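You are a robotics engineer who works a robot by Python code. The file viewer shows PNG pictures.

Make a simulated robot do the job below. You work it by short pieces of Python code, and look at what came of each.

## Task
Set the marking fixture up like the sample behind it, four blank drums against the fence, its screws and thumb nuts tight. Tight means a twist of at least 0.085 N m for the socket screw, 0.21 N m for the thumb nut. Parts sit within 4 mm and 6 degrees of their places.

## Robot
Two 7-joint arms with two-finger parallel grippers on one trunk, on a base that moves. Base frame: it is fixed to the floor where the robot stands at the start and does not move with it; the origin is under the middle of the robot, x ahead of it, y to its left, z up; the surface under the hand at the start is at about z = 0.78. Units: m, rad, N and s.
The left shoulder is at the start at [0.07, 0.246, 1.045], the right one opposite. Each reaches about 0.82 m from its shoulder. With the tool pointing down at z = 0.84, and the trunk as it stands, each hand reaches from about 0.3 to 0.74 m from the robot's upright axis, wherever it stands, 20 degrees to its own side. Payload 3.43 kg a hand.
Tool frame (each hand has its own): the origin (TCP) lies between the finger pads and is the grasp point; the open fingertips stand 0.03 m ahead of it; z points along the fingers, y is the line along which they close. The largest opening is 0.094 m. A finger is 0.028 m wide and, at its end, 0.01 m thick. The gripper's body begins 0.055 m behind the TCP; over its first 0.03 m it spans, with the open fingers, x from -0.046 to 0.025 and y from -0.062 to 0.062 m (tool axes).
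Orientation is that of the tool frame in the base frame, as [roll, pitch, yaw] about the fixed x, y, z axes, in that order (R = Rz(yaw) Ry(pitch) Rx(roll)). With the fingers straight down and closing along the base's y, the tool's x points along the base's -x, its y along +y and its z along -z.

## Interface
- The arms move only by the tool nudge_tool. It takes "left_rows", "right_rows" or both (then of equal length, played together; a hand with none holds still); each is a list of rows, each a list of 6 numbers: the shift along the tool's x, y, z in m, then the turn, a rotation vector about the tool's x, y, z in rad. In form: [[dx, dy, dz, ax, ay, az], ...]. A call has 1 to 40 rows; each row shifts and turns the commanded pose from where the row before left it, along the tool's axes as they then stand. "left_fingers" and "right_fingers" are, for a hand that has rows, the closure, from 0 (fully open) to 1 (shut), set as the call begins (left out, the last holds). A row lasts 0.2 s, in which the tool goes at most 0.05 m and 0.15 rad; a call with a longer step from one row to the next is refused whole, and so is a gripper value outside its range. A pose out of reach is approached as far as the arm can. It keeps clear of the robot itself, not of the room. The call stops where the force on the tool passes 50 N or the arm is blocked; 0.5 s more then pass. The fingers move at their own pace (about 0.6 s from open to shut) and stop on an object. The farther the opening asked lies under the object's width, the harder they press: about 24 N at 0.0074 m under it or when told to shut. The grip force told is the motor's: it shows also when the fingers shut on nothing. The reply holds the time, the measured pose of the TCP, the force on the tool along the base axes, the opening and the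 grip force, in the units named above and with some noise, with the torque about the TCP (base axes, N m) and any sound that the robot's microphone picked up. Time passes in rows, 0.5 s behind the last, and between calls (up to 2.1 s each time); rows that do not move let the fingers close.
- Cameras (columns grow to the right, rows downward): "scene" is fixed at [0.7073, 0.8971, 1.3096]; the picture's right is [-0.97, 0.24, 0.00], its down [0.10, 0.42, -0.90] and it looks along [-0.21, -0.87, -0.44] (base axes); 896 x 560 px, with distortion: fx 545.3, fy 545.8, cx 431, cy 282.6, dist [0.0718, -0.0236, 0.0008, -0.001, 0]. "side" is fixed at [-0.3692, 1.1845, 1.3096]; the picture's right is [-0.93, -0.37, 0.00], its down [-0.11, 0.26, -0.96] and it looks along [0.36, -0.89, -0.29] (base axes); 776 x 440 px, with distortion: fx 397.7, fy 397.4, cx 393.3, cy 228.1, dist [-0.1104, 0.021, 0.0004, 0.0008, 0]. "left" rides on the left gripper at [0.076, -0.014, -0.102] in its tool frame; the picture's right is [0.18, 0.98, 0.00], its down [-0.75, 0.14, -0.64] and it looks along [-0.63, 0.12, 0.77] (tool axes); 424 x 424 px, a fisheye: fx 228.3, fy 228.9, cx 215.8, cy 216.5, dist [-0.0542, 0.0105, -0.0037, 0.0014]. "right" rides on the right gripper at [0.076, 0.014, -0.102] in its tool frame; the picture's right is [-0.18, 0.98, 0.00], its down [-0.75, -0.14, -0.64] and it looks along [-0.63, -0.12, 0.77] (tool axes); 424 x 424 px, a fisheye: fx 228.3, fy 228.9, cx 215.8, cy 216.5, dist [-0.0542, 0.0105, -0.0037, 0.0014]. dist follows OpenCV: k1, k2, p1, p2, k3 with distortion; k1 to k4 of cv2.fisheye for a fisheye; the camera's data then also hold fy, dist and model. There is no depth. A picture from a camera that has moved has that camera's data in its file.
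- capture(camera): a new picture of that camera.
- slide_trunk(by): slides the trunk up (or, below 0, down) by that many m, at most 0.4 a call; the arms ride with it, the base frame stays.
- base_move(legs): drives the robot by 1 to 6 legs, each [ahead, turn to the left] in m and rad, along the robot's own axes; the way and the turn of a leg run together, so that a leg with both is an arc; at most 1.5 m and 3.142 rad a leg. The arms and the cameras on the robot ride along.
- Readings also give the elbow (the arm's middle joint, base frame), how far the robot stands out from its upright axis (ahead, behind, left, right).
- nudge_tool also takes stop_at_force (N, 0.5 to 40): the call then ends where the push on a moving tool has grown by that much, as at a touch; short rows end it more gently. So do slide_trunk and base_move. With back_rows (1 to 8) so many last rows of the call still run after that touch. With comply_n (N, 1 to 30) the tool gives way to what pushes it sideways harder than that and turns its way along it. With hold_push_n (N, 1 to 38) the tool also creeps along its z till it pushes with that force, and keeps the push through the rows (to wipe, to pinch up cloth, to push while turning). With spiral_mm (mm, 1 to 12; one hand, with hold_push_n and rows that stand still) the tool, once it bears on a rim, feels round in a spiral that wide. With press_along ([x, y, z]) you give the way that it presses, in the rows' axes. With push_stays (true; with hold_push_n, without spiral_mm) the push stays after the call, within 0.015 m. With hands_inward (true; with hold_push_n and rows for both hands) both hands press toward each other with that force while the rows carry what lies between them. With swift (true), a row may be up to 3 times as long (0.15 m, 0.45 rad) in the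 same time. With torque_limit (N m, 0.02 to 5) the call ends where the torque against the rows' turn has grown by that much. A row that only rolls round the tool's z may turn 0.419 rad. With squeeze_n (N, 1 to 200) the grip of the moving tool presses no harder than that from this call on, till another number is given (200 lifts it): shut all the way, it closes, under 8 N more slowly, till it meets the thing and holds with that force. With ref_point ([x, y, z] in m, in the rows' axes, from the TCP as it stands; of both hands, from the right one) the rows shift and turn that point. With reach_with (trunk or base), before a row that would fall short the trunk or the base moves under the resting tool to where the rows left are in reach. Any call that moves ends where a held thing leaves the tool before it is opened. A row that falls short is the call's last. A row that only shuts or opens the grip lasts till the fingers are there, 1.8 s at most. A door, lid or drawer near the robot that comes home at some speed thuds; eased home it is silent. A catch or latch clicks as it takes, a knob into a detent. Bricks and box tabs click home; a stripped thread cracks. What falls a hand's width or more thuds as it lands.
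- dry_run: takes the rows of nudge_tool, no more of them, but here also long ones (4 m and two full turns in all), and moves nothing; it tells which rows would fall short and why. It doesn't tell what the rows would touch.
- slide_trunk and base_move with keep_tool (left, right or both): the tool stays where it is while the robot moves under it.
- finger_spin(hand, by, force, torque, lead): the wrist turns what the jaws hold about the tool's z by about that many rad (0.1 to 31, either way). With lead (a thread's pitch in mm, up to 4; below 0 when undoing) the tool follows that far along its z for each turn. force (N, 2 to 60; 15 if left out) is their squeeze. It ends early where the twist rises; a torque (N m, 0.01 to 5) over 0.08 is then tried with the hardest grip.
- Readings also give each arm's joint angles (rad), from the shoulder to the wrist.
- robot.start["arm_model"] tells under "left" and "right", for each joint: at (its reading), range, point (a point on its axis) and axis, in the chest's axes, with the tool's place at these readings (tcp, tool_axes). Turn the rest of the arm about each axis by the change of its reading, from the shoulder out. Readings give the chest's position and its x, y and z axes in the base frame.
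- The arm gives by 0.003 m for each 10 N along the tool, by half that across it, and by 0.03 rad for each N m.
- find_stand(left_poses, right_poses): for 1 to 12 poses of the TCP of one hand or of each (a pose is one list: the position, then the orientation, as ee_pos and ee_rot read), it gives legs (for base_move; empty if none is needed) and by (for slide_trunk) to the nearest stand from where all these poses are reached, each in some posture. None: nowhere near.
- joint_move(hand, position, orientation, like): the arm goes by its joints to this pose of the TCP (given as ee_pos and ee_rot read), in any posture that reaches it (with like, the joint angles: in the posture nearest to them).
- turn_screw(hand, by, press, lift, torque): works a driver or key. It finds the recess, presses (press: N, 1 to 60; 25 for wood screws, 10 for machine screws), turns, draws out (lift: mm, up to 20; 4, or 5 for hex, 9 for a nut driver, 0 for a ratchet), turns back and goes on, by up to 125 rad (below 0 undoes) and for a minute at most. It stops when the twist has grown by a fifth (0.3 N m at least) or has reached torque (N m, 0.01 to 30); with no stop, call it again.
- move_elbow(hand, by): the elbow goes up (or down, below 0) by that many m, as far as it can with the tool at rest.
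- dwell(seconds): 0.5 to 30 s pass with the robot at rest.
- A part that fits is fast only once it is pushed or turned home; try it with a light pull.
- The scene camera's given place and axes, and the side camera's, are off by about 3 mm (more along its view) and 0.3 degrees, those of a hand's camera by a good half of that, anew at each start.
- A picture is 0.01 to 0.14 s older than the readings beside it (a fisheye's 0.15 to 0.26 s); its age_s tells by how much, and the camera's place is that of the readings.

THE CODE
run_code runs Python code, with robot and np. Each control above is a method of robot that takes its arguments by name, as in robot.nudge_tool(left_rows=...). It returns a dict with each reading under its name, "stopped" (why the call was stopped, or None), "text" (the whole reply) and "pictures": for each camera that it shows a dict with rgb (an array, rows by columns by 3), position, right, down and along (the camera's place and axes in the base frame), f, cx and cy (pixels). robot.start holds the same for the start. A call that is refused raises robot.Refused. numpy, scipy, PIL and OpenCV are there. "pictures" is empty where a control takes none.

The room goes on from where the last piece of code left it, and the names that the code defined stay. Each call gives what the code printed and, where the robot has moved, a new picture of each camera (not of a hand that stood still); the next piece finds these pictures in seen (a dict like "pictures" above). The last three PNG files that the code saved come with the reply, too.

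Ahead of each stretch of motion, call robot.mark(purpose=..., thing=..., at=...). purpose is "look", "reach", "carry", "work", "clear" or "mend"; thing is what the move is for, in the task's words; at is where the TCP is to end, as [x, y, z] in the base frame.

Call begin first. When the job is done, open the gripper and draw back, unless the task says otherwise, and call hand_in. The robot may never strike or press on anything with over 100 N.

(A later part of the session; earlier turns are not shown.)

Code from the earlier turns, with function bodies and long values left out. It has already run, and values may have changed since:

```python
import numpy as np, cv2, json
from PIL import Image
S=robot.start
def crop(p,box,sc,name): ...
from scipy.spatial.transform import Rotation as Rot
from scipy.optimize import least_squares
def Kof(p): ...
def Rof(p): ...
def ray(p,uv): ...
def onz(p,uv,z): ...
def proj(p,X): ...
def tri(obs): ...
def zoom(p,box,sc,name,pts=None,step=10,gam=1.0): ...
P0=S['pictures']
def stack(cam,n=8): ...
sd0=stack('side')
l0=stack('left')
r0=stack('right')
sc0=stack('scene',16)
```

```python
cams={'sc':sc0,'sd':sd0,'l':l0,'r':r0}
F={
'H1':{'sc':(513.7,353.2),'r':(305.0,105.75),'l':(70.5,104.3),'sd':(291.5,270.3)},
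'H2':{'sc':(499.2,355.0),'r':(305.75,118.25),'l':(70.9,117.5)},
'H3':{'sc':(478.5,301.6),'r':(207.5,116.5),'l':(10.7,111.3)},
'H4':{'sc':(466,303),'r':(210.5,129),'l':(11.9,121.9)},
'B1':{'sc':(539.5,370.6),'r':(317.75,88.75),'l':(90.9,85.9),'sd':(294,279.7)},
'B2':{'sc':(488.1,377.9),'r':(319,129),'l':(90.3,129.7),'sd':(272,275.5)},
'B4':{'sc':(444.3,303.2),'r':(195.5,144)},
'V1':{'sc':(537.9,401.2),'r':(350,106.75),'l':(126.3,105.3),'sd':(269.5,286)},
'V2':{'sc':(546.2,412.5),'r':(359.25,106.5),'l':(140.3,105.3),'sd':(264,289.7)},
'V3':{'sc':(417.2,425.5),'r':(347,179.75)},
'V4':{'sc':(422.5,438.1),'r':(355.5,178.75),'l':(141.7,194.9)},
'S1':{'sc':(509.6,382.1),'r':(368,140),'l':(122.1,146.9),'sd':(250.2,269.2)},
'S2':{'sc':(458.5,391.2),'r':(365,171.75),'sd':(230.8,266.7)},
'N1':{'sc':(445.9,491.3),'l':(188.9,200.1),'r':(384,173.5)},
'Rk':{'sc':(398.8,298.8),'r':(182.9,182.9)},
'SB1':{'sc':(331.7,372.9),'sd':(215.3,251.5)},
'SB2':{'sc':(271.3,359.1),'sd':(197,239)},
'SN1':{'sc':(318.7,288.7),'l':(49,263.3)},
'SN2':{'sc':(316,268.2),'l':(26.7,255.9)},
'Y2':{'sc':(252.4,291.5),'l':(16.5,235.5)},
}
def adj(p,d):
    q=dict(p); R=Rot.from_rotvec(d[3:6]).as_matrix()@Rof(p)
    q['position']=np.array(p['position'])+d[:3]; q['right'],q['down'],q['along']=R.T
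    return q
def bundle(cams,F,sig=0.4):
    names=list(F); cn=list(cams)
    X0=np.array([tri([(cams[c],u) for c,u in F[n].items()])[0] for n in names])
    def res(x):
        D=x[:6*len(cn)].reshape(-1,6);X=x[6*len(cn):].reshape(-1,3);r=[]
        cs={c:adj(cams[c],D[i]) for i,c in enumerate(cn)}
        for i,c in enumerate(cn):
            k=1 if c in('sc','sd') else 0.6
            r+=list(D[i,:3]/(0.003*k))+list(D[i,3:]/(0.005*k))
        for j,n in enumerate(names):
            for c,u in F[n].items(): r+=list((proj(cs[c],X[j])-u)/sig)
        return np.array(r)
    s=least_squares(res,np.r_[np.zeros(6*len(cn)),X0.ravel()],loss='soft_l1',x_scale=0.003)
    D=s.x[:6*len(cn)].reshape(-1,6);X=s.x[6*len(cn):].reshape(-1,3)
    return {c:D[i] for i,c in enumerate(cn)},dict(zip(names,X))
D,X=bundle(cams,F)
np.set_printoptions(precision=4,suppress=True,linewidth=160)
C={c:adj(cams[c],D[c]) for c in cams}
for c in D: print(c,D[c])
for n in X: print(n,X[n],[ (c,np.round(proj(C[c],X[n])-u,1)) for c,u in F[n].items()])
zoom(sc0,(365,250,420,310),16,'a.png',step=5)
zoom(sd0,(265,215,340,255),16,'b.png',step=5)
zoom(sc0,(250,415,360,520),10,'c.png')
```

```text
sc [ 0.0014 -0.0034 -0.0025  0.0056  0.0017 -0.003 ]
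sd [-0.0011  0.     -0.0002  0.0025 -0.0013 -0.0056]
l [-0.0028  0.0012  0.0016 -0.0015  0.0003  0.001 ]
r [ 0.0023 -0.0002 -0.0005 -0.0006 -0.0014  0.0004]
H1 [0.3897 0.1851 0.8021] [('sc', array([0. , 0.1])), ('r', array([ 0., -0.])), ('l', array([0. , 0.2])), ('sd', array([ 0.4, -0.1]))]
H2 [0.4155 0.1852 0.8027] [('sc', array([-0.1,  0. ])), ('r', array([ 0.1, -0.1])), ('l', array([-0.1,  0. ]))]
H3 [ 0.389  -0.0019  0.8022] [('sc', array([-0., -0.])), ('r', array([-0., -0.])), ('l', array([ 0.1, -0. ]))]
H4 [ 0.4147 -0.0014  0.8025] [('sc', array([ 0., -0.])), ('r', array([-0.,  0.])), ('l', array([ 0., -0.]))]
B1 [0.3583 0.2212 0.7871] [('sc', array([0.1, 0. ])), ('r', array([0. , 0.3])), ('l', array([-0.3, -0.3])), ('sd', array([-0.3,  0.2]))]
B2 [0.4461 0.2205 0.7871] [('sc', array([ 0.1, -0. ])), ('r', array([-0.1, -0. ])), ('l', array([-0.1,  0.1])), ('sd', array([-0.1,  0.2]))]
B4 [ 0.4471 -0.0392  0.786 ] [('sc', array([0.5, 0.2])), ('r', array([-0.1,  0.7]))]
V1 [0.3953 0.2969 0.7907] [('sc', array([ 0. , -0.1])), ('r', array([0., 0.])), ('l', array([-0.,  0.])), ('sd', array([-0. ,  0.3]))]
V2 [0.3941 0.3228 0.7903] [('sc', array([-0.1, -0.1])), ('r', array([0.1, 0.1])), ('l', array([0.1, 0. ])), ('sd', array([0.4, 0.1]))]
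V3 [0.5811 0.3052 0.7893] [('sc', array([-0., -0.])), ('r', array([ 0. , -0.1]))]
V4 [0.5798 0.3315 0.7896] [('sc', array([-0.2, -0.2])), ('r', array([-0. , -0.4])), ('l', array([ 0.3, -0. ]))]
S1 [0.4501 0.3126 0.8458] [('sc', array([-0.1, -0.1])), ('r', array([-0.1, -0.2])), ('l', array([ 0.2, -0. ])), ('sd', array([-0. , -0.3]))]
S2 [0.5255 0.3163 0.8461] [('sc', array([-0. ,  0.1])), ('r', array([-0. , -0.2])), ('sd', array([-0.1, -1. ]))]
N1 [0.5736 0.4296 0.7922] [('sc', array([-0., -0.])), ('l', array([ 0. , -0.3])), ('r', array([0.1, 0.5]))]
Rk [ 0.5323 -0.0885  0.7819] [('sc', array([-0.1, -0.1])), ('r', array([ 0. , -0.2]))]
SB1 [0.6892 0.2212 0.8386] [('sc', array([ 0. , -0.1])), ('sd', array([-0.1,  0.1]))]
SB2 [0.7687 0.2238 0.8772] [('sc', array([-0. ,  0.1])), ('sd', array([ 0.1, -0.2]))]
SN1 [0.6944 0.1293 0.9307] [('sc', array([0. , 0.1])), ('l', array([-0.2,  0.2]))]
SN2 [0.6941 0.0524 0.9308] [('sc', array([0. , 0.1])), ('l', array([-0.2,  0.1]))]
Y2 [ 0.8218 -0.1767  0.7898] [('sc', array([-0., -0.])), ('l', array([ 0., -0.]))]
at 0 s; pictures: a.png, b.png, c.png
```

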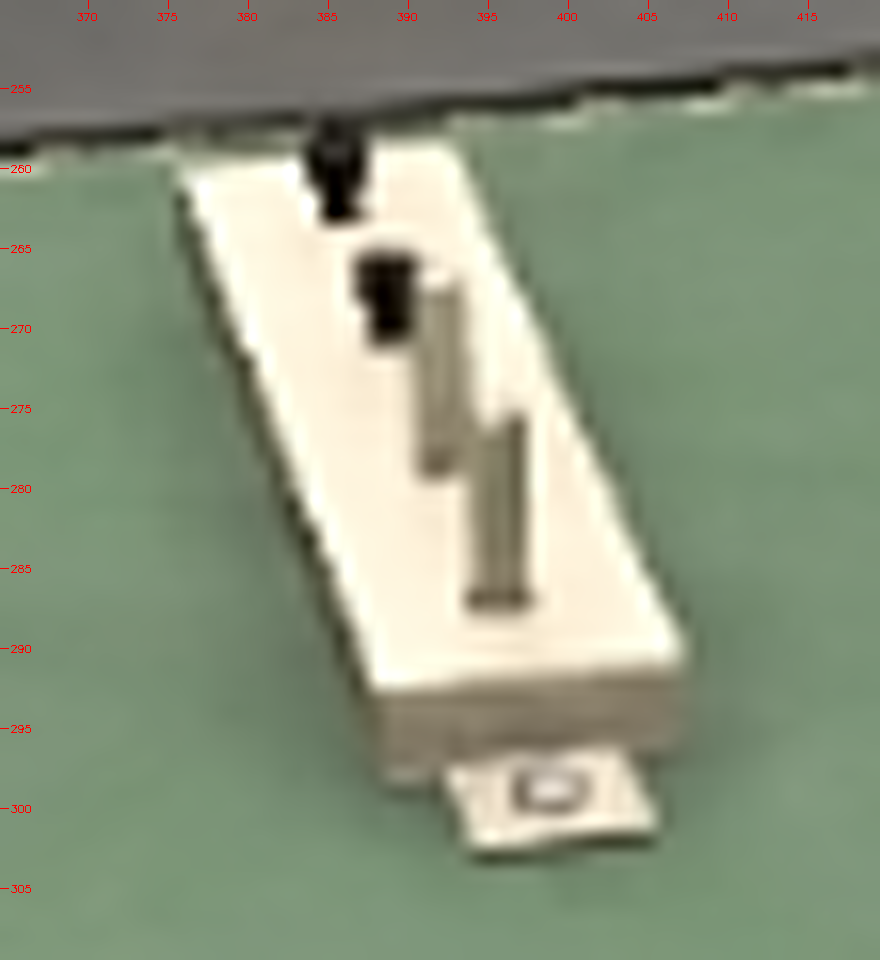

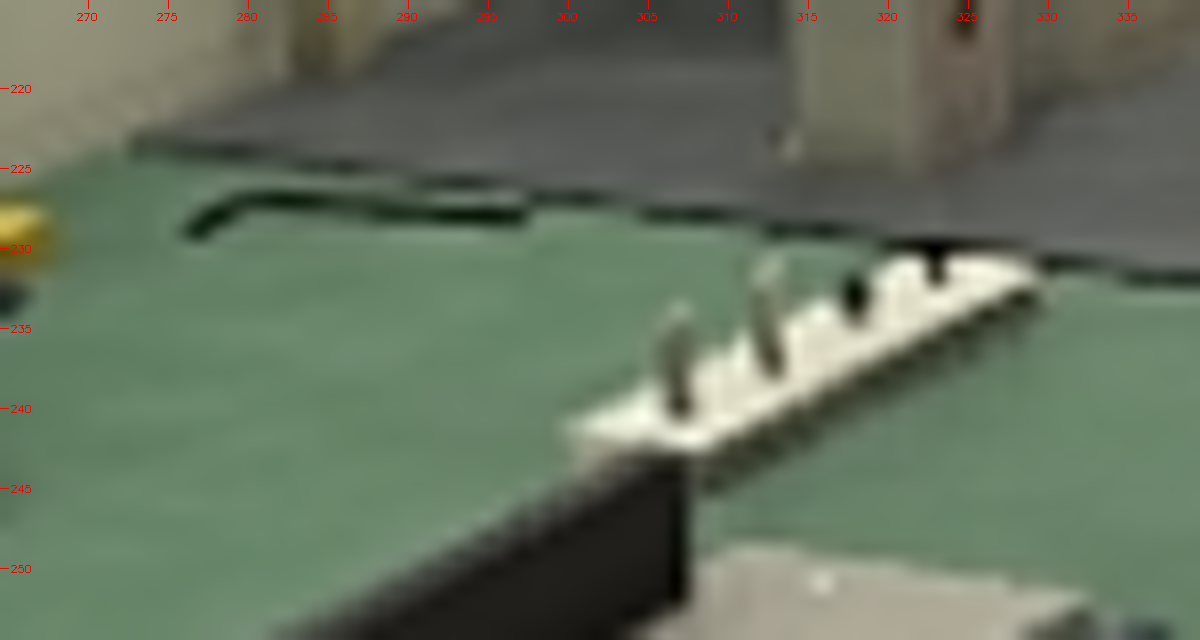

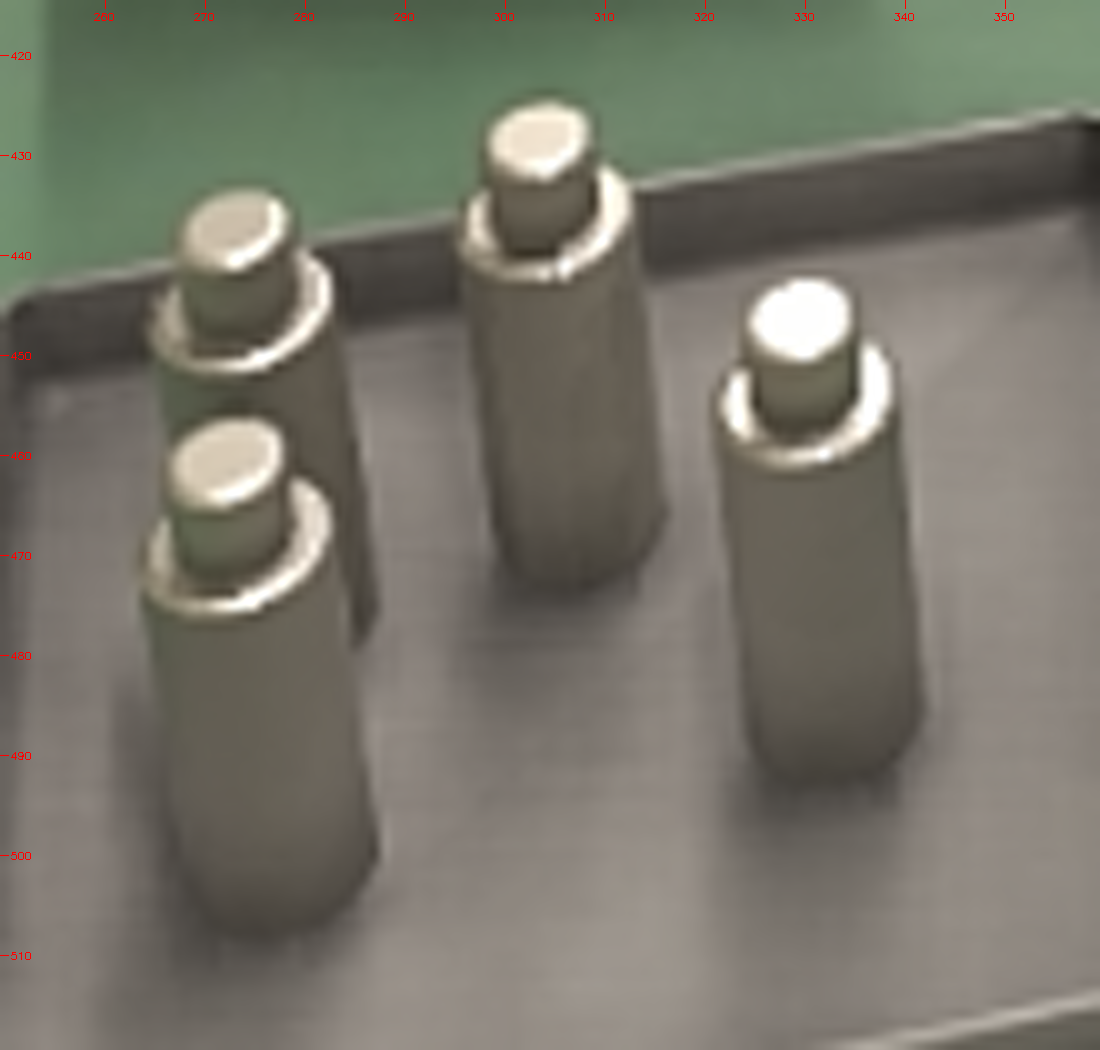

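```python
sc,sd=C['sc'],C['sd']
def z2(X,Y,x0,y0,s): return (X/s+x0-.5,Y/s+y0-.5)
def vert(p,ub,ut,z0):
    b=onz(p,ub,z0); zs=np.linspace(z0-0.02,z0+0.1,1201)
    e=[np.linalg.norm(proj(p,[b[0],b[1],z])-ut) for z in zs]; return b,zs[np.argmin(e)]
print('fence near corner',vert(sc,z2(484,637,430,280,9),z2(493,467,430,280,9),0.802),vert(sc,z2(428,646,430,280,9),z2(435,478,430,280,9),0.802))
print('fence far',vert(sc,z2(211,262,430,280,9),z2(213,114,430,280,9),0.802))
for u in[(483,770),(980,700),(563,142),(143,188)]: print('plate',onz(sc,z2(*u,430,280,9),0.802))
print('vb corner',vert(sc,z2(136,587,395,370,7),z2(134,542,395,370,7),0.78),vert(sc,z2(1158,368,395,370,7),z2(1161,325,395,370,7),0.78))
for u in[(66,365),(134,542),(1161,325),(1041,173),(298,503),(1017,357)]: print('vb',onz(sc,z2(*u,395,370,7),0.79))
print('vb step',vert(sc,z2(298,503,395,370,7),z2(297,459,395,370,7),0.79))
for u in[(297,459),(338,452),(449,427),(527,411),(633,389),(708,375),(808,354),(882,339),(983,320),(1018,310)]: print('vb top',onz(sc,z2(*u,395,370,7),0.80))
for u in[(395,478),(578,440),(757,403),(928,368)]: print('vb valley',onz(sc,z2(*u,395,370,7),0.791))
print('stud',vert(sc,z2(450,342,395,370,7),z2(448,152,395,370,7),0.80))
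dr={'A':(z2(540,138,250,415,10),z2(300,418,130,190,6)),'B':(z2(236,229,250,415,10),z2(245,412,130,190,6)),'C':(z2(800,318,250,415,10),z2(276,450,130,190,6)),'D':(z2(228,460,250,415,10),z2(187,439,130,190,6))}
for k,(a,b) in dr.items(): print(k,tri([(sc,a),(sd,b)]))
for u in[(222,263),(321,258),(222,577),(118,584),(250,333),(197,494)]: print('bar',onz(sc,z2(*u,225,255,9),0.79))
print('bar h',vert(sc,z2(222,618,225,255,9),z2(222,577,225,255,9),0.78))
print('nut2',onz(sc,z2(143,840,225,255,9),0.795),onz(sc,z2(143,840,225,255,9),0.79))
print('key',onz(sd,z2(190,237,265,215,16),0.782),onz(sd,z2(245,198,265,215,16),0.782),onz(sd,z2(527,217,265,215,16),0.782),onz(sc,z2(412,182,225,255,9),0.782),onz(sc,z2(715,128,225,255,9),0.782))
print('rack',vert(sc,z2(680,752,365,250,16),z2(684,660,365,250,16),0.78))
for a,b in[((497,415),(680,312)),((436,275),(766,265)),((386,262),(855,285)),((335,135),(935,248))]:
    print('top',tri([(sc,z2(*a,365,250,16)),(sd,z2(*b,265,215,16))]))
for a in[(499,600),(438,470),(391,338),(340,215)]: print('foot',onz(sc,z2(*a,365,250,16),0.792))
for u in[(100,795),(790,645),(705,232),(145,330)]: print('tray',onz(sc,z2(*u,220,380,5),0.795))
print('wall',onz(sc,(239,290.5),0.78),onz(sc,(200,538),0.78),onz(sc,(228,300),0.78))
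```

```text
fence near corner (array([0.4359, 0.1647, 0.802 ]), np.float64(0.8389)) (array([0.4471, 0.1651, 0.802 ]), np.float64(0.8384))
fence far (array([0.4455, 0.0137, 0.802 ]), np.float64(0.8374))
plate [0.4501 0.2054 0.802 ]
plate [0.3547 0.2054 0.802 ]
plate [ 0.3538 -0.0212  0.802 ]
plate [ 0.4508 -0.0221  0.802 ]
vb corner (array([0.5949, 0.347 , 0.78  ]), np.float64(0.7911)) (array([0.3776, 0.3355, 0.78  ]), np.float64(0.791))
vb [0.5977 0.2938 0.79  ]
vb [0.5949 0.3458 0.79  ]
vb [0.3774 0.3342 0.79  ]
vb [0.3803 0.2827 0.79  ]
vb [0.5621 0.3431 0.79  ]
vb [0.4101 0.3366 0.79  ]
vb step (array([0.5621, 0.3431, 0.79  ]), np.float64(0.8008000000000001))
vb top [0.5621 0.3422 0.8   ]
vb top [0.554  0.3422 0.8   ]
vb top [0.5313 0.3406 0.8   ]
vb top [0.5152 0.3398 0.8   ]
vb top [0.4931 0.3386 0.8   ]
vb top [0.4774 0.3382 0.8   ]
vb top [0.4559 0.337  0.8   ]
vb top [0.4399 0.3362 0.8   ]
vb top [0.4179 0.3355 0.8   ]
vb top [0.4098 0.3343 0.8   ]
vb valley [0.5424 0.342  0.791 ]
vb valley [0.5046 0.3402 0.791 ]
vb valley [0.4666 0.3384 0.791 ]
vb valley [0.4295 0.3366 0.791 ]
stud (array([0.5241, 0.317 , 0.8   ]), np.float64(0.8464))
A (array([0.7322, 0.3387, 0.8451]), [array([ 0.1, -0.3]), array([-0. ,  0.1])])
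B (array([0.768 , 0.3464, 0.8458]), [array([ 0.1, -0.6]), array([-0.1,  0.2])])
C (array([0.7036, 0.3788, 0.8455]), [array([ 0. , -0.2]), array([-0. ,  0.1])])
D (array([0.7686, 0.3843, 0.844 ]), [array([0. , 0.1]), array([ 0., -0.])])
bar [ 0.8298 -0.2155  0.79  ]
bar [ 0.8075 -0.2129  0.79  ]
bar [ 0.8227 -0.0611  0.79  ]
bar [ 0.8432 -0.0633  0.79  ]
bar [ 0.8219 -0.1762  0.79  ]
bar [ 0.8295 -0.0997  0.79  ]
bar h (array([ 0.824 , -0.0617,  0.78  ]), np.float64(0.7897))
nut2 [0.8309 0.048  0.795 ] [0.8321 0.0397 0.79  ]
key [ 0.7782 -0.2354  0.782 ] [ 0.7879 -0.2742  0.782 ] [ 0.6976 -0.2884  0.782 ] [ 0.7887 -0.269   0.782 ] [ 0.7151 -0.2844  0.782 ]
rack (array([ 0.5129, -0.0976,  0.78  ]), np.float64(0.7935))
top (array([ 0.5315, -0.1215,  0.8204]), [array([ 0. , -0.3]), array([-0. ,  0.2])])
top (array([ 0.5321, -0.1631,  0.8216]), [array([ 0. , -0.1]), array([0. , 0.1])])
top (array([ 0.532 , -0.2051,  0.8044]), [array([0. , 0.1]), array([ 0. , -0.1])])
top (array([ 0.5321, -0.247 ,  0.8044]), [array([0. , 0.8]), array([ 0.1, -0.4])])
foot [ 0.5317 -0.123   0.792 ]
foot [ 0.5325 -0.1638  0.792 ]
foot [ 0.5313 -0.2073  0.792 ]
foot [ 0.5311 -0.2508  0.792 ]
tray [0.8066 0.4386 0.795 ]
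tray [0.6571 0.4371 0.795 ]
tray [0.6587 0.2937 0.795 ]
tray [0.8054 0.2948 0.795 ]
wall [ 0.8511 -0.2083  0.78  ] [0.8514 0.4134 0.78  ] [ 0.8697 -0.1689  0.78  ]
at 0 s; pictures: none, as the robot has not moved
```

```python
zoom(sc0,(130,150,350,560),3,'a.png',step=20)
zoom(sc0,(570,120,770,350),5,'b.png')
zoom(sd0,(170,90,510,440),3,'c.png',step=20)
```

```text
at 0 s; pictures: a.png, b.png, c.png
```

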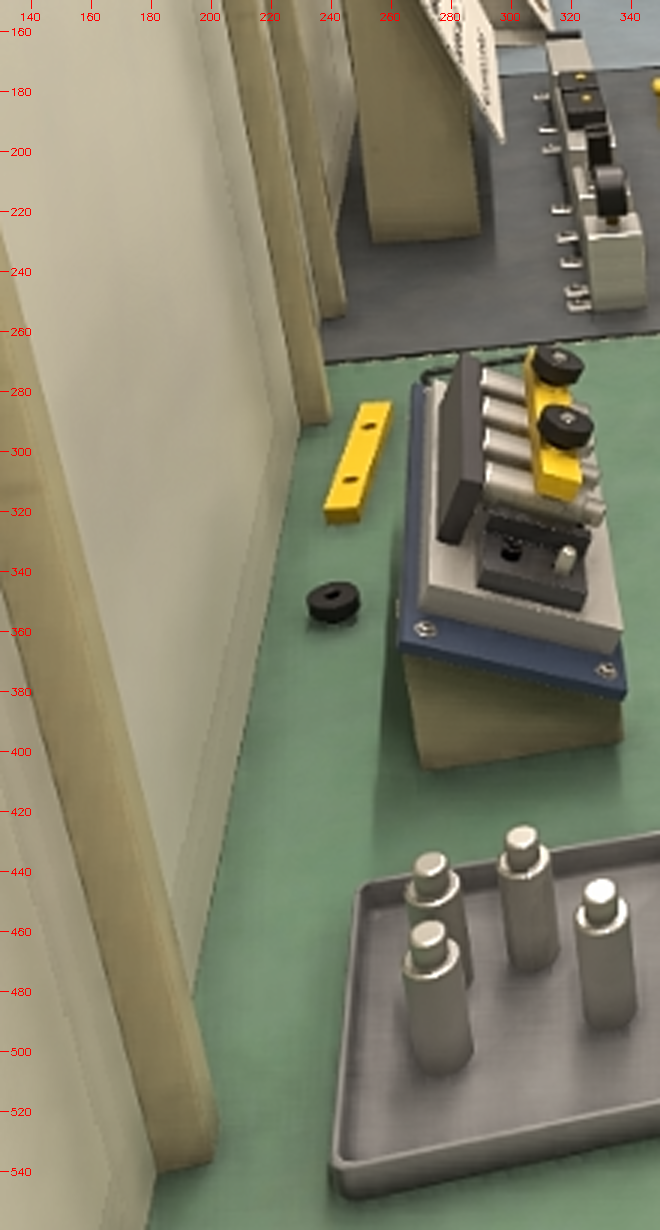

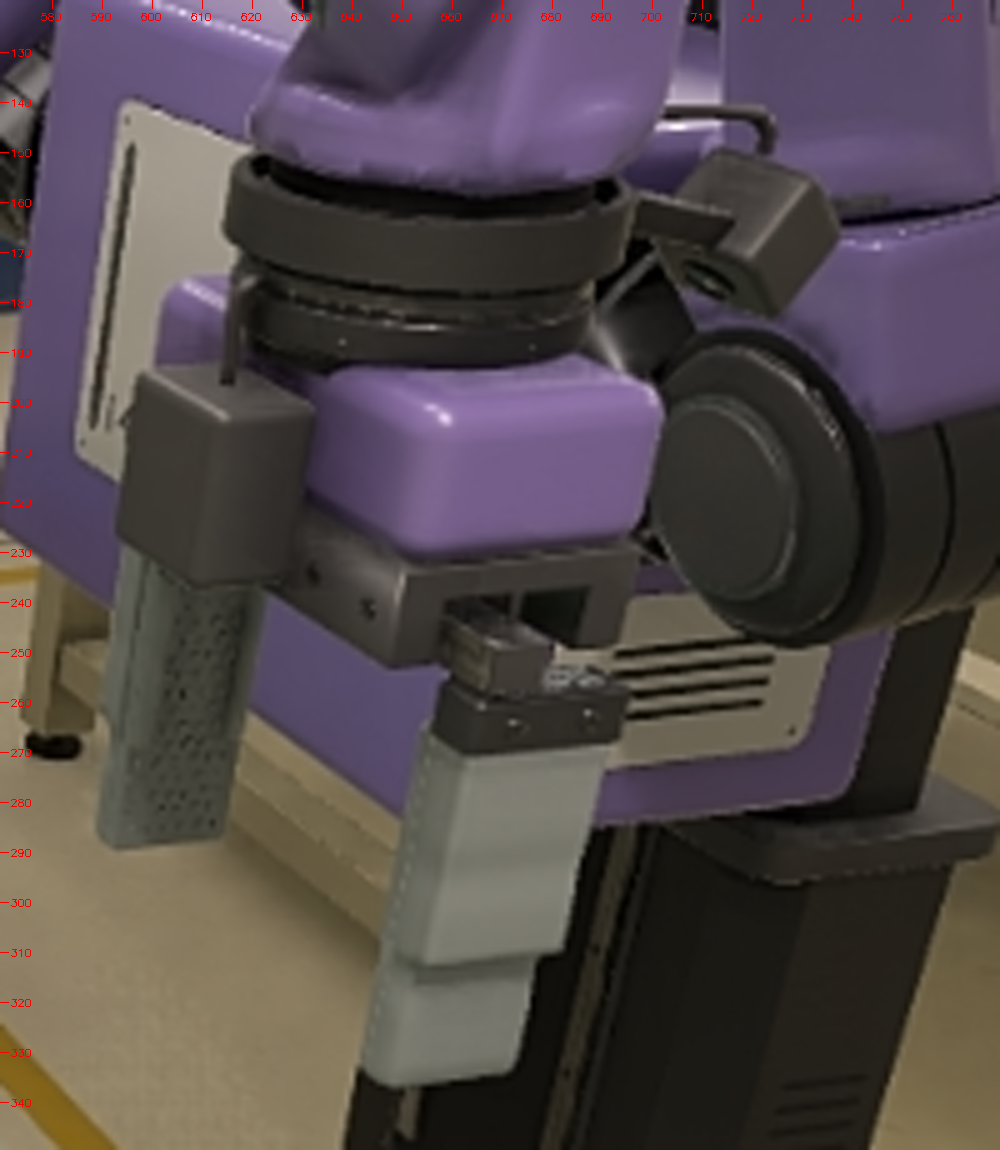

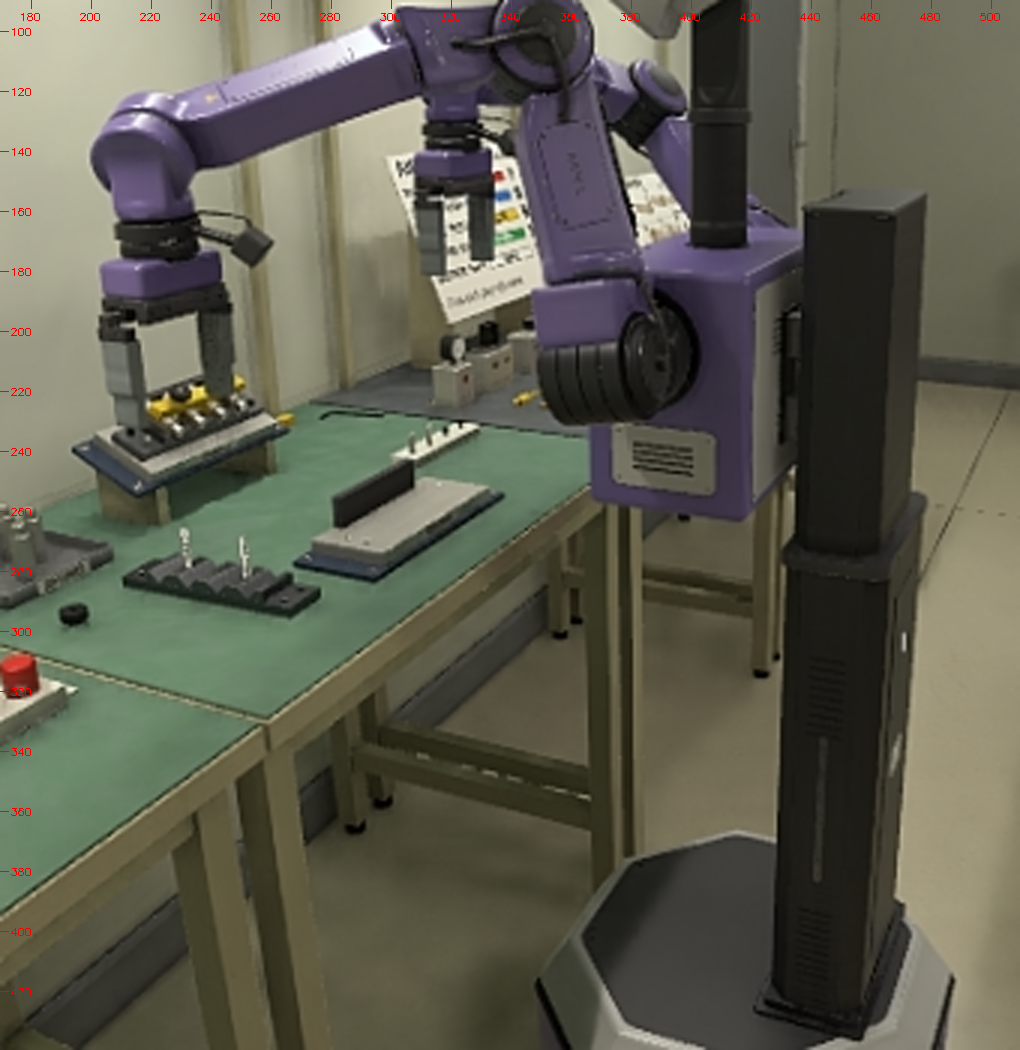

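```python
zoom(sd0,(170,270,400,440),5,'a.png',gam=0.6)
zoom(sc0,(220,0,420,160),6,'b.png',gam=0.8)
def onplane(p,uv,n,d):
    r=ray(p,uv)[0];o=np.array(p['position']);n=np.array(n,float);return o+r*(d-n@o)/(n@r)
T=np.array(S['left_ee_pos'])
def tl(Pw): v=Pw-T; return np.array([-v[0],v[1],-v[2]])*1000
for nm,u,yy in[('far inner tip a',(112,848),-0.047),('far inner tip b',(218,838),-0.047),('far inner top b',(262,592),-0.047),('near tip a',(378,1084),0.057),('near tip b',(508,1070),0.057),('near step a',(425,965),0.062),('near step b',(562,950),0.062),('near top a',(462,755),0.062),('near top b',(612,742),0.062),('rail',(410,568),0.05),('rail',(637,542),0.05),('purple',(445,410),0.052),('purple',(665,410),0.052),('ring',(228,205),0),('ring',(632,205),0),('cam',(840,230),-0.002),('cam',(778,315),-0.002),('cam',(795,170),-0.002),('box',(118,520),0.012),('box',(195,585),0.014),('box',(225,418),0.014)]:
    print(nm,tl(onplane(sc,z2(*u,570,120,5),(0,1,0),T[1]+yy)).round(1))
print('table front',onz(sc,(700,500),0.78),onz(sc,(483,250),0.78))
```

```text
far inner tip a [-16.5 -47.   28.3]
far inner tip b [ 10.1 -47.   28.8]
far inner top b [ 10.6 -47.  -31.3]
near tip a [-17.7  57.   27.9]
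near tip b [10.5 57.  28.7]
near step a [-16.8  62.   -0.9]
near step b [11.9 62.  -0.5]
near top a [-18.3  62.  -44.2]
near top b [ 12.2  62.  -43.5]
rail [-27.2  50.  -76.3]
rail [ 18.   50.  -77.1]
purple [ -28.1   52.  -106. ]
purple [  15.5   52.  -102.5]
ring [ -42.5   -0.  -130.1]
ring [  42.6   -0.  -124.6]
cam [  91.9   -2.  -116.1]
cam [ 82.9  -2.  -99.9]
cam [  78.3   -2.  -128.5]
box [-62.7  12.  -75.1]
box [-45.7  14.  -61.2]
box [-45.1  14.  -94.1]
table front [0.277  0.4997 0.78  ] [ 0.2773 -0.2989  0.78  ]
at 0 s; pictures: a.png, b.png
```

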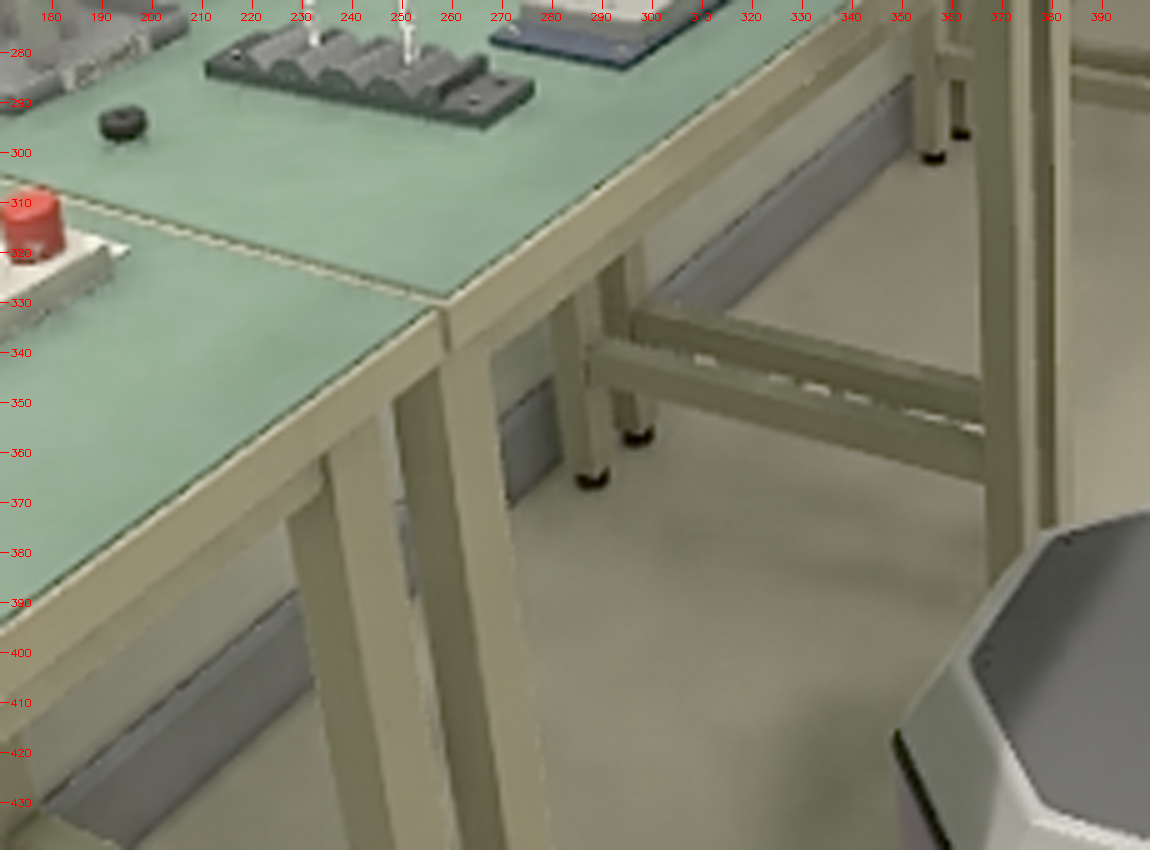

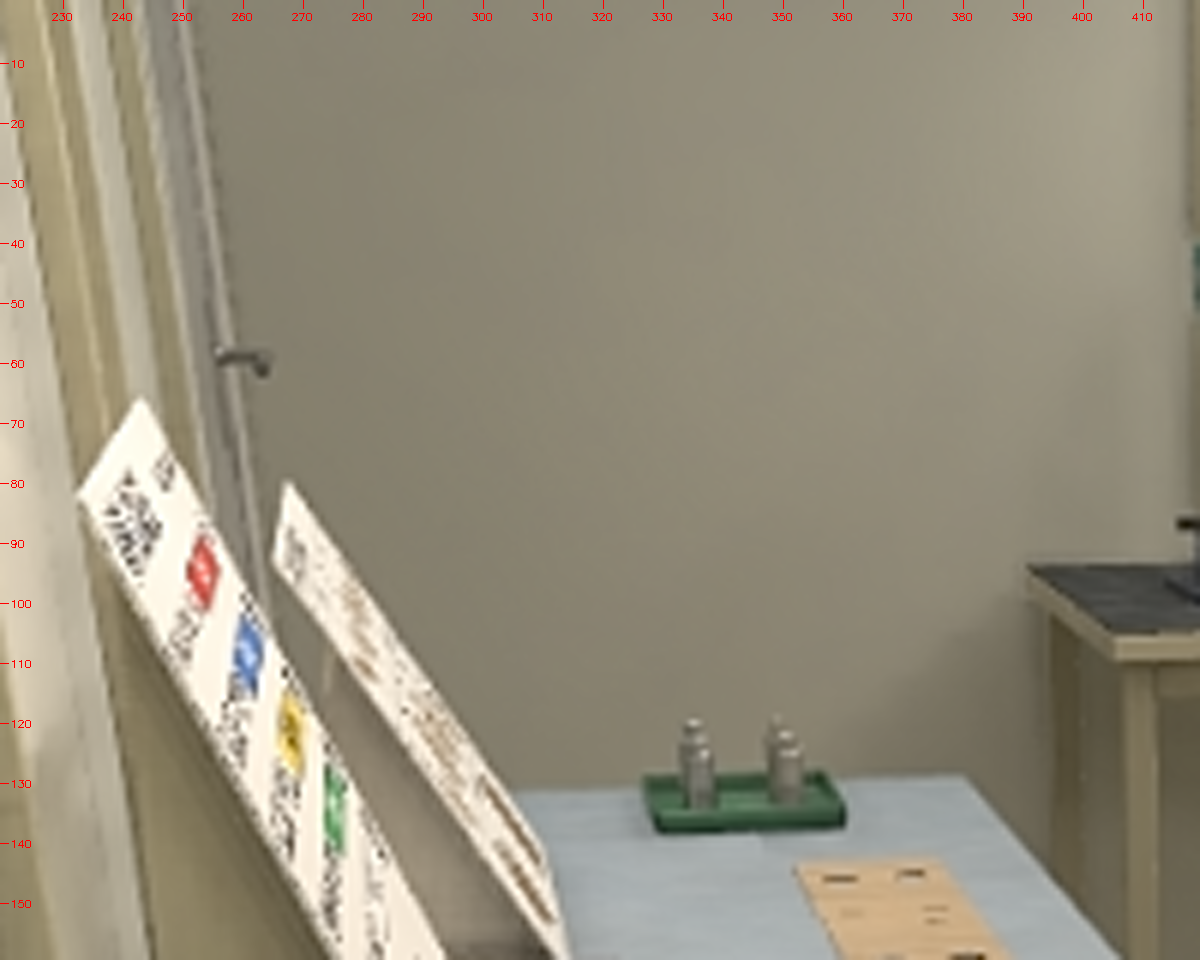

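```python
for u in[(135,847),(315,685),(735,308),(912,160),(592,488),(638,446)]: print(onz(sd,z2(*u,170,270,5),0.0))
def rectify(p,O,U,V,w,h,res=0.0002):
    a=np.arange(0,w,res);b=np.arange(0,h,res);A,B=np.meshgrid(a,b)
    Xs=np.array(O)+A[...,None]*np.array(U)+B[...,None]*np.array(V)
    u=proj(p,Xs.reshape(-1,3)).reshape(A.shape+(2,)).astype(np.float32)
    return cv2.remap(p['rgb'].astype(np.float32),u[...,0],u[...,1],cv2.INTER_CUBIC).clip(0,255).astype(np.uint8)
sdn=stack('side',24);ln=stack('left',24)
ims=[rectify(adj(q,D[c]),[0.655,0.44,0.81],[0,-1,0],[0,0,-1],0.15,0.04) for q,c in[(sdn,'sd'),(ln,'l'),(r0,'r')]]
Image.fromarray(np.vstack(ims)).save('a.png')
zoom(sc0,(425,475,470,515),16,'b.png',gam=0.5,step=5)
zoom(sc0,(315,110,370,145),16,'c.png',gam=0.8,step=5)
print(onz(sc,(344,138),0.78))
```

```text
[0.8745 0.3205 0.    ]
[0.8739 0.0991 0.    ]
[ 0.8685 -0.635   0.    ]
[ 0.8483 -1.0739  0.    ]
[ 0.8148 -0.2606  0.    ]
[ 0.8131 -0.3444  0.    ]
[ 0.4741 -1.7451  0.78  ]
at 0 s; pictures: a.png, b.png, c.png
```

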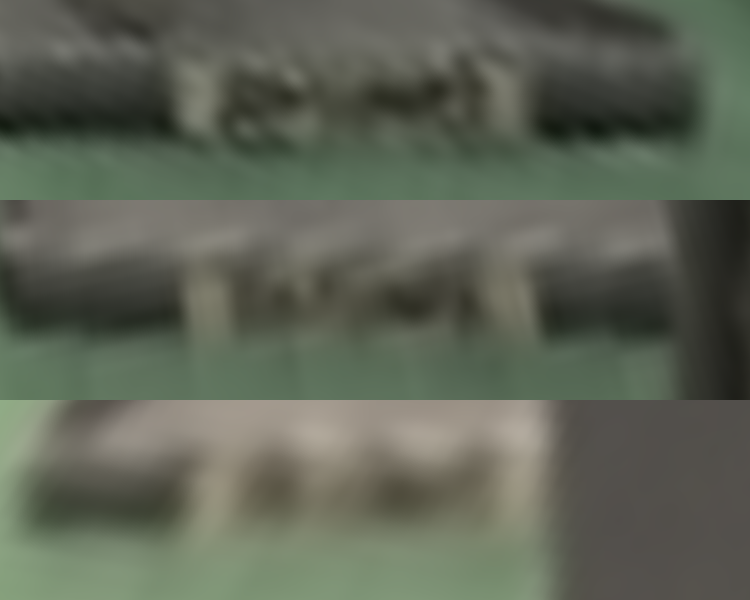

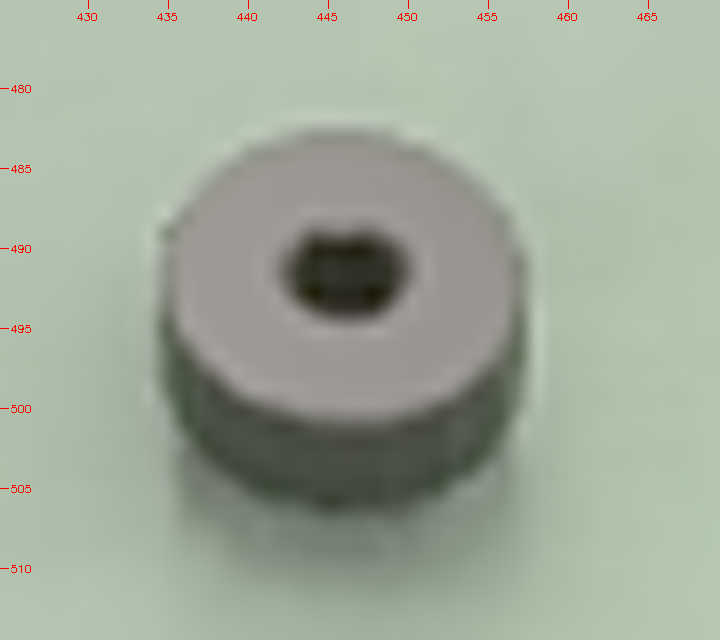

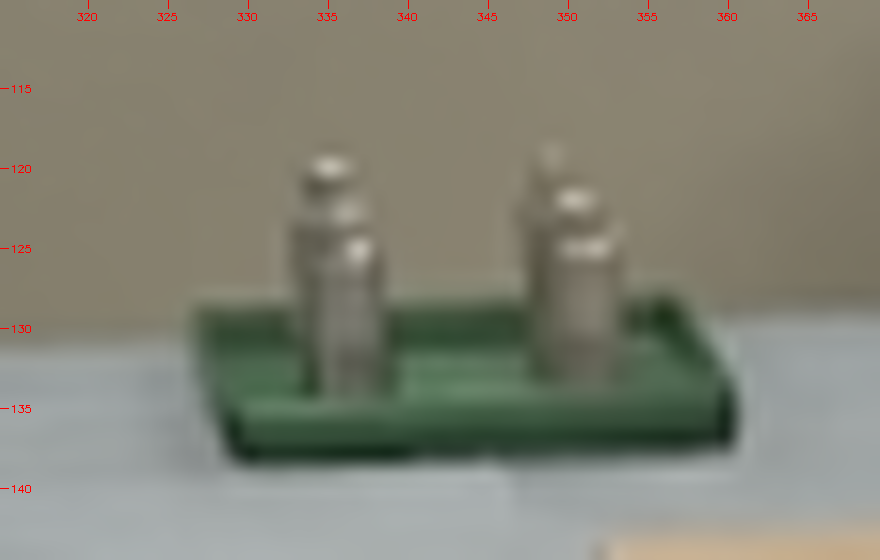

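```python
from scipy.spatial.transform import Slerp
r=robot.capture(camera='left'); print(r.keys()); print(r['text'])
R0=Rot.from_matrix(np.diag([-1.,1,-1]))
def ori(yaw=0,tilt=0,side=0):
    # yaw about vertical, then lean: tilt>0 points fingers to +x, side>0 points them to +y (deg)
    return Rot.from_euler('x',side,degrees=True)*Rot.from_euler('y',-tilt,degrees=True)*Rot.from_euler('z',yaw,degrees=True)*R0
last=dict(S)
def upd(r):
    last.update({k:v for k,v in r.items() if k!='pictures'}); return r
def pose(h,r=None):
    r=r or last
    return np.array(r[h+'_ee_pos']),Rot.from_euler('xyz',r[h+'_ee_rot'])
def torows(p0,Ra,ps,Rs):
    rows=[]
    for p,R in zip(ps,Rs):
        rows.append([float(v) for v in np.r_[Ra.inv().apply(p-p0),(Ra.inv()*R).as_rotvec()]]); p0,Ra=p,R
    return rows
def plan(p0,Ra,wps,v=0.04,w=0.135,blend=0.04,n=None,nmin=2):
    Ps=[np.array(p0)]+[np.array(a,float) for a,b in wps]; Rs=[Ra]
    for a,b in wps: Rs.append(b if b is not None else Rs[-1])
    sl=Slerp(np.arange(len(Rs)),Rot.concatenate(Rs))
    def lin(t):
        i=min(int(t),len(Ps)-2); return Ps[i]+(Ps[i+1]-Ps[i])*(t-i)
    ts=np.linspace(0,len(Ps)-1,200*(len(Ps)-1)+1); Q=np.array([lin(t) for t in ts])
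    for i in range(1,len(Ps)-1):
        la=np.linalg.norm(Ps[i]-Ps[i-1])+1e-9; lb=np.linalg.norm(Ps[i+1]-Ps[i])+1e-9
        fa=min(.5,blend/la); fb=min(.5,blend/lb); A=lin(i-fa);B=lin(i+fb)
        for j,t in enumerate(ts):
            if i-fa<t<i+fb:
                u=.5*(t-(i-fa))/fa if t<i else .5+.5*(t-i)/fb
                Q[j]=(1-u)**2*A+2*u*(1-u)*Ps[i]+u*u*B
    RR=sl(ts); dth=(RR[:-1].inv()*RR[1:]).magnitude()
    s=np.r_[0,np.cumsum(np.maximum(np.linalg.norm(np.diff(Q,axis=0),axis=1)/v,dth/w)+1e-9)]
    N=n or max(nmin,int(np.ceil(s[-1]+2)))
    sp=np.minimum(1,np.minimum(np.arange(1,N+1),np.arange(N,0,-1))/3.); u=np.cumsum(sp)/sp.sum()*s[-1]
    tt=np.clip(np.interp(u,s,ts),0,ts[-1]); ps=np.array([np.interp(tt,ts,Q[:,k]) for k in range(3)]).T
    return torows(np.array(p0),Ra,ps,sl(tt))
def show(r,hs=('left','right')):
    for h in hs:
        p,R=pose(h,r); z=R.apply([0,0,1]); x=R.apply([1,0,0])
        print(h,'p',p,'z',z.round(3),'x',x.round(3),'F',r.get(h+'_ft_force'),'T',r.get(h+'_torque'),'w',r.get(h+'_width'),'g',r.get(h+'_finger_force'),'q',r.get(h+'_joint angles'))
    print('t',r.get('time'),'stopped',r['stopped'],[l for l in r['text'].split('\n') if not l.startswith(('left_','right_','time','trunk','robot x','stands','chest'))])
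def go(h,wps,open_to=None,v=0.04,w=0.135,blend=0.04,n=None,nmin=2,hold=0,quiet=False,**kw):
    rows=plan(*pose(h),wps,v,w,blend,n,nmin)+[[0.]*6]*hold
    for i in range(0,len(rows),40):
        a={h+'_rows':rows[i:i+40]}
        if open_to is not None and i==0: a[h+'_fingers']=float(np.clip(1-open_to/0.094,0,1))
        r=upd(robot.nudge_tool(**a,**kw))
        if r['stopped']: break
    if not quiet: show(r,(h,))
    return r
def dry(h,wps,start=None,**k):
    rows=plan(*(start or pose(h)),wps,**k)
    r=robot.dry_run(**{h+'_rows':rows}); print(len(rows),r['text']); return r
r=dry('left',[([0.4878,0.3144,0.92],ori(92.7)),([0.4878,0.3144,0.842],None),([0.4878,0.3144,0.92],None),([0.402,0.092,0.92],ori(0)),([0.402,0.092,0.864],None)],v=.05,w=.15)
print(r.keys())
r=dry('left',[([0.4878,0.3144,0.92],ori(-87.3)),([0.4878,0.3144,0.842],None),([0.4878,0.3144,0.92],None),([0.402,0.092,0.92],ori(0)),([0.402,0.092,0.864],None)],v=.05,w=.15)
r=dry('right',[([0.532,-0.122,0.92],ori(-90)),([0.532,-0.122,0.84],None),([0.532,-0.122,0.9],None),([0.389,0.185,0.9],ori(-90)),([0.389,0.185,0.85],None)])
r=dry('right',[([0.532,-0.122,0.92],ori(0)),([0.532,-0.122,0.84],None),([0.532,-0.122,0.9],None),([0.389,0.185,0.9],ori(0)),([0.389,0.185,0.85],None)])
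```

```text
dict_keys(['stopped', 'text', 'taken', 'pictures'])
taken
27 left hand would fall short: row 25, 26 (row 25: the arm would meet the other arm; short by 0.012 m and 0.105 rad; another posture of the arm reaches the last pose; with reach_with the robot looks for a place from which the rows are in reach)
dict_keys(['stopped', 'text', 'left hand would fall short', 'pictures'])
26 left hand would fall short: row 24 (row 24: the arm would meet the other arm; short by 0.018 m and 0.122 rad; another posture of the arm reaches the last pose; with reach_with the robot looks for a place from which the rows are in reach)
26 every row is in reach
22 every row is in reach
at 0 s; pictures: scene, side
```

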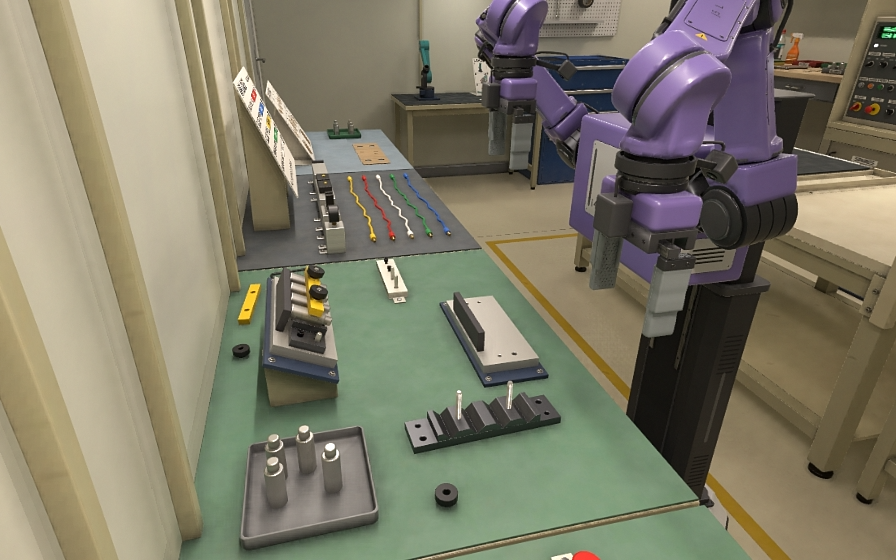

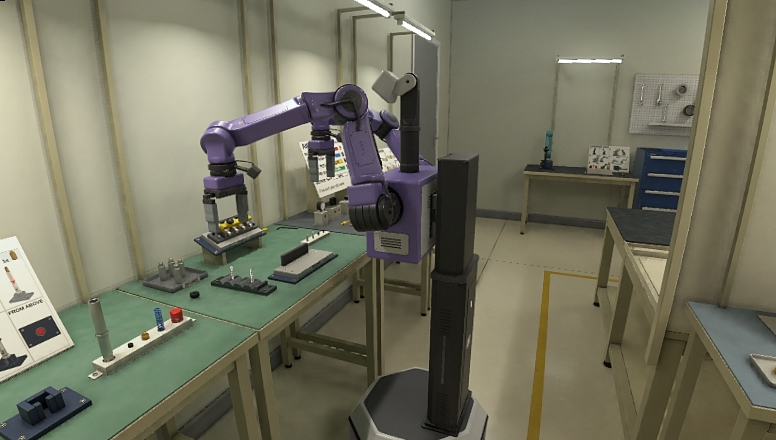

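```python
robot.mark(purpose='reach',thing='first dowel pin',at=[0.532,-0.122,0.89])
r=go('right',[([0.532,-0.122,0.89],ori(-90))],open_to=0.03)
robot.mark(purpose='reach',thing='V-block of the marking fixture',at=[0.4878,0.3144,0.90])
r=go('left',[([0.4878,0.3144,0.90],ori(-87.3))])
```

```text
right p [ 0.5336 -0.125   0.8861] z [-0.002  0.001 -1.   ] x [-0.001  1.     0.001] F [-0.9, 0.2, 0.4] T [-0.01, 0.0, 0.0] w 0.0297 g 0.1 q [2.018, 0.525, 1.084, 1.587, 1.494, 1.59, -1.124]
t 3.4 stopped None ["right joints allow a turn about the tool's z of: [4.189, -1.745]"]
left p [0.4889 0.3144 0.9024] z [ 0.001  0.    -1.   ] x [-0.052  0.999  0.   ] F [0.7, -0.8, -0.2] T [0.02, 0.0, -0.02] w 0.094 g 0.0 q [2.684, 0.049, -0.161, 1.84, 0.298, -0.984, -1.447]
t 6.6 stopped None ["left joints allow a turn about the tool's z of: [2.618, -1.745]"]
at 7 s; pictures: scene, right, left, side
```

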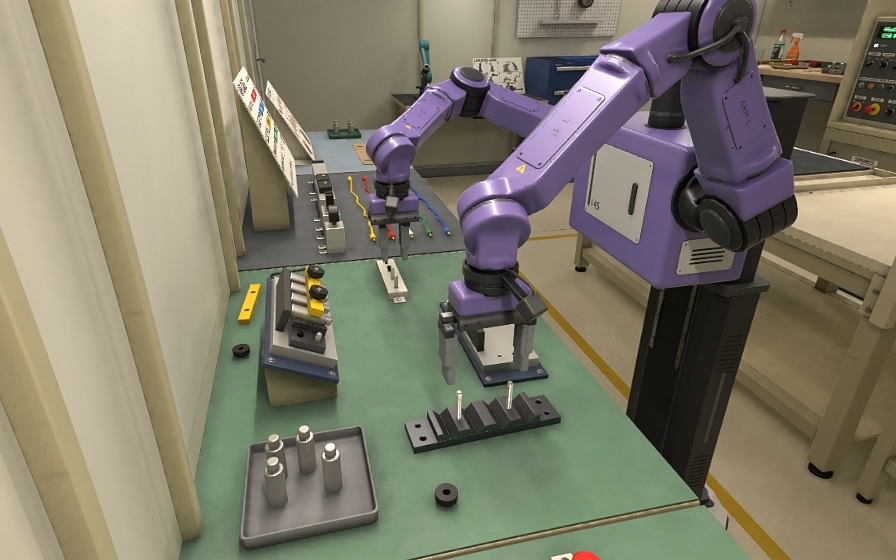

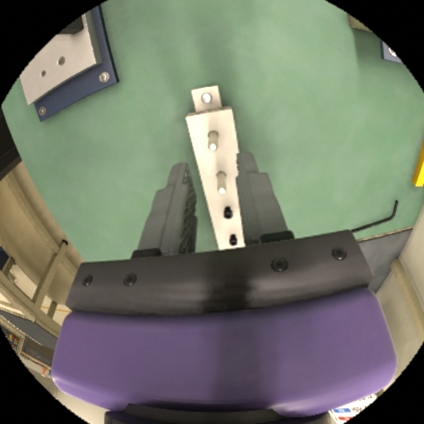

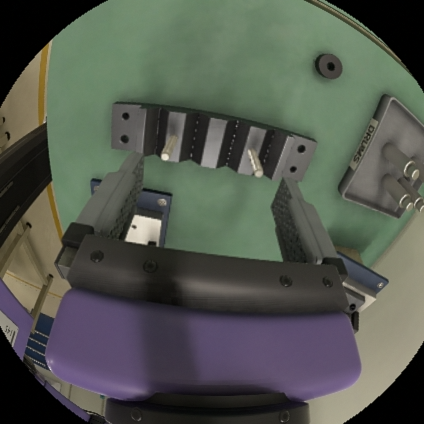

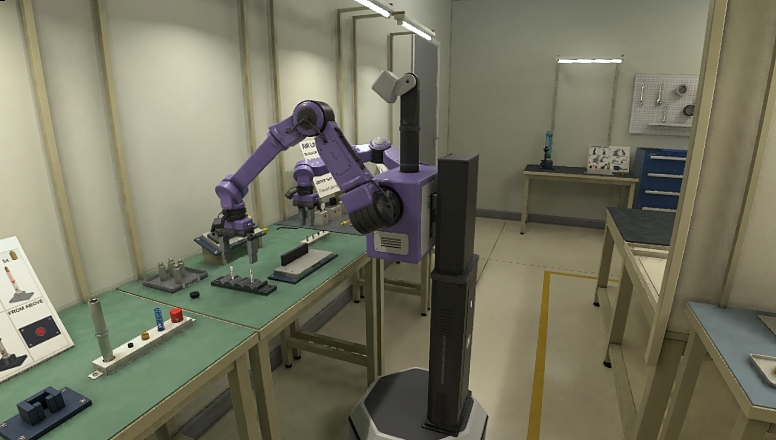

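```python
def campose_tool(h,p,r):
    T,R=pose(h,r); return R.inv().apply(np.array(p['position'])-T), R.inv().as_matrix()@Rof(p)
CT={h:campose_tool(h,P0[h],S) for h in('left','right')}
print(CT)
def tcp_from(h,p):
    o,M=CT[h]; R=Rot.from_matrix(Rof(p)@M.T); return np.array(p['position'])-R.apply(o),R
for h in('left','right'):
    for i in range(3): 
        q=robot.capture(camera=h)['pictures'][h]; T,R=tcp_from(h,q); print(h,T,R.as_euler('xyz'))
l1=stack('left');r1=stack('right');sc1=stack('scene')
zoom(l1,(80,40,350,260),5,'a.png',gam=0.8)
zoom(r1,(170,70,270,260),7,'b.png')
zoom(r1,(10,10,130,130),8,'c.png')
```

```text
{'left': (array([ 0.0749, -0.0132, -0.1026]), array([[ 0.1835, -0.7524, -0.6327],
       [ 0.983 ,  0.1416,  0.1167],
       [ 0.0017, -0.6433,  0.7657]])), 'right': (array([ 0.0751,  0.0138, -0.1024]), array([[-0.1845, -0.7534, -0.6312],
       [ 0.9828, -0.143 , -0.1166],
       [-0.0023, -0.6418,  0.7668]]))}
left [0.4888 0.3174 0.9011] [ 3.1414 -0.0028  1.6224]
left [0.4888 0.3174 0.9011] [ 3.1414 -0.0028  1.6224]
left [0.4888 0.3174 0.9011] [ 3.1414 -0.0028  1.6224]
right [ 0.5343 -0.1244  0.8885] [-3.1363 -0.0022  1.5728]
right [ 0.5343 -0.1244  0.8885] [-3.1363 -0.0022  1.5728]
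right [ 0.5343 -0.1244  0.8885] [-3.1363 -0.0022  1.5728]
at 7 s; pictures: a.png, b.png, c.png
```

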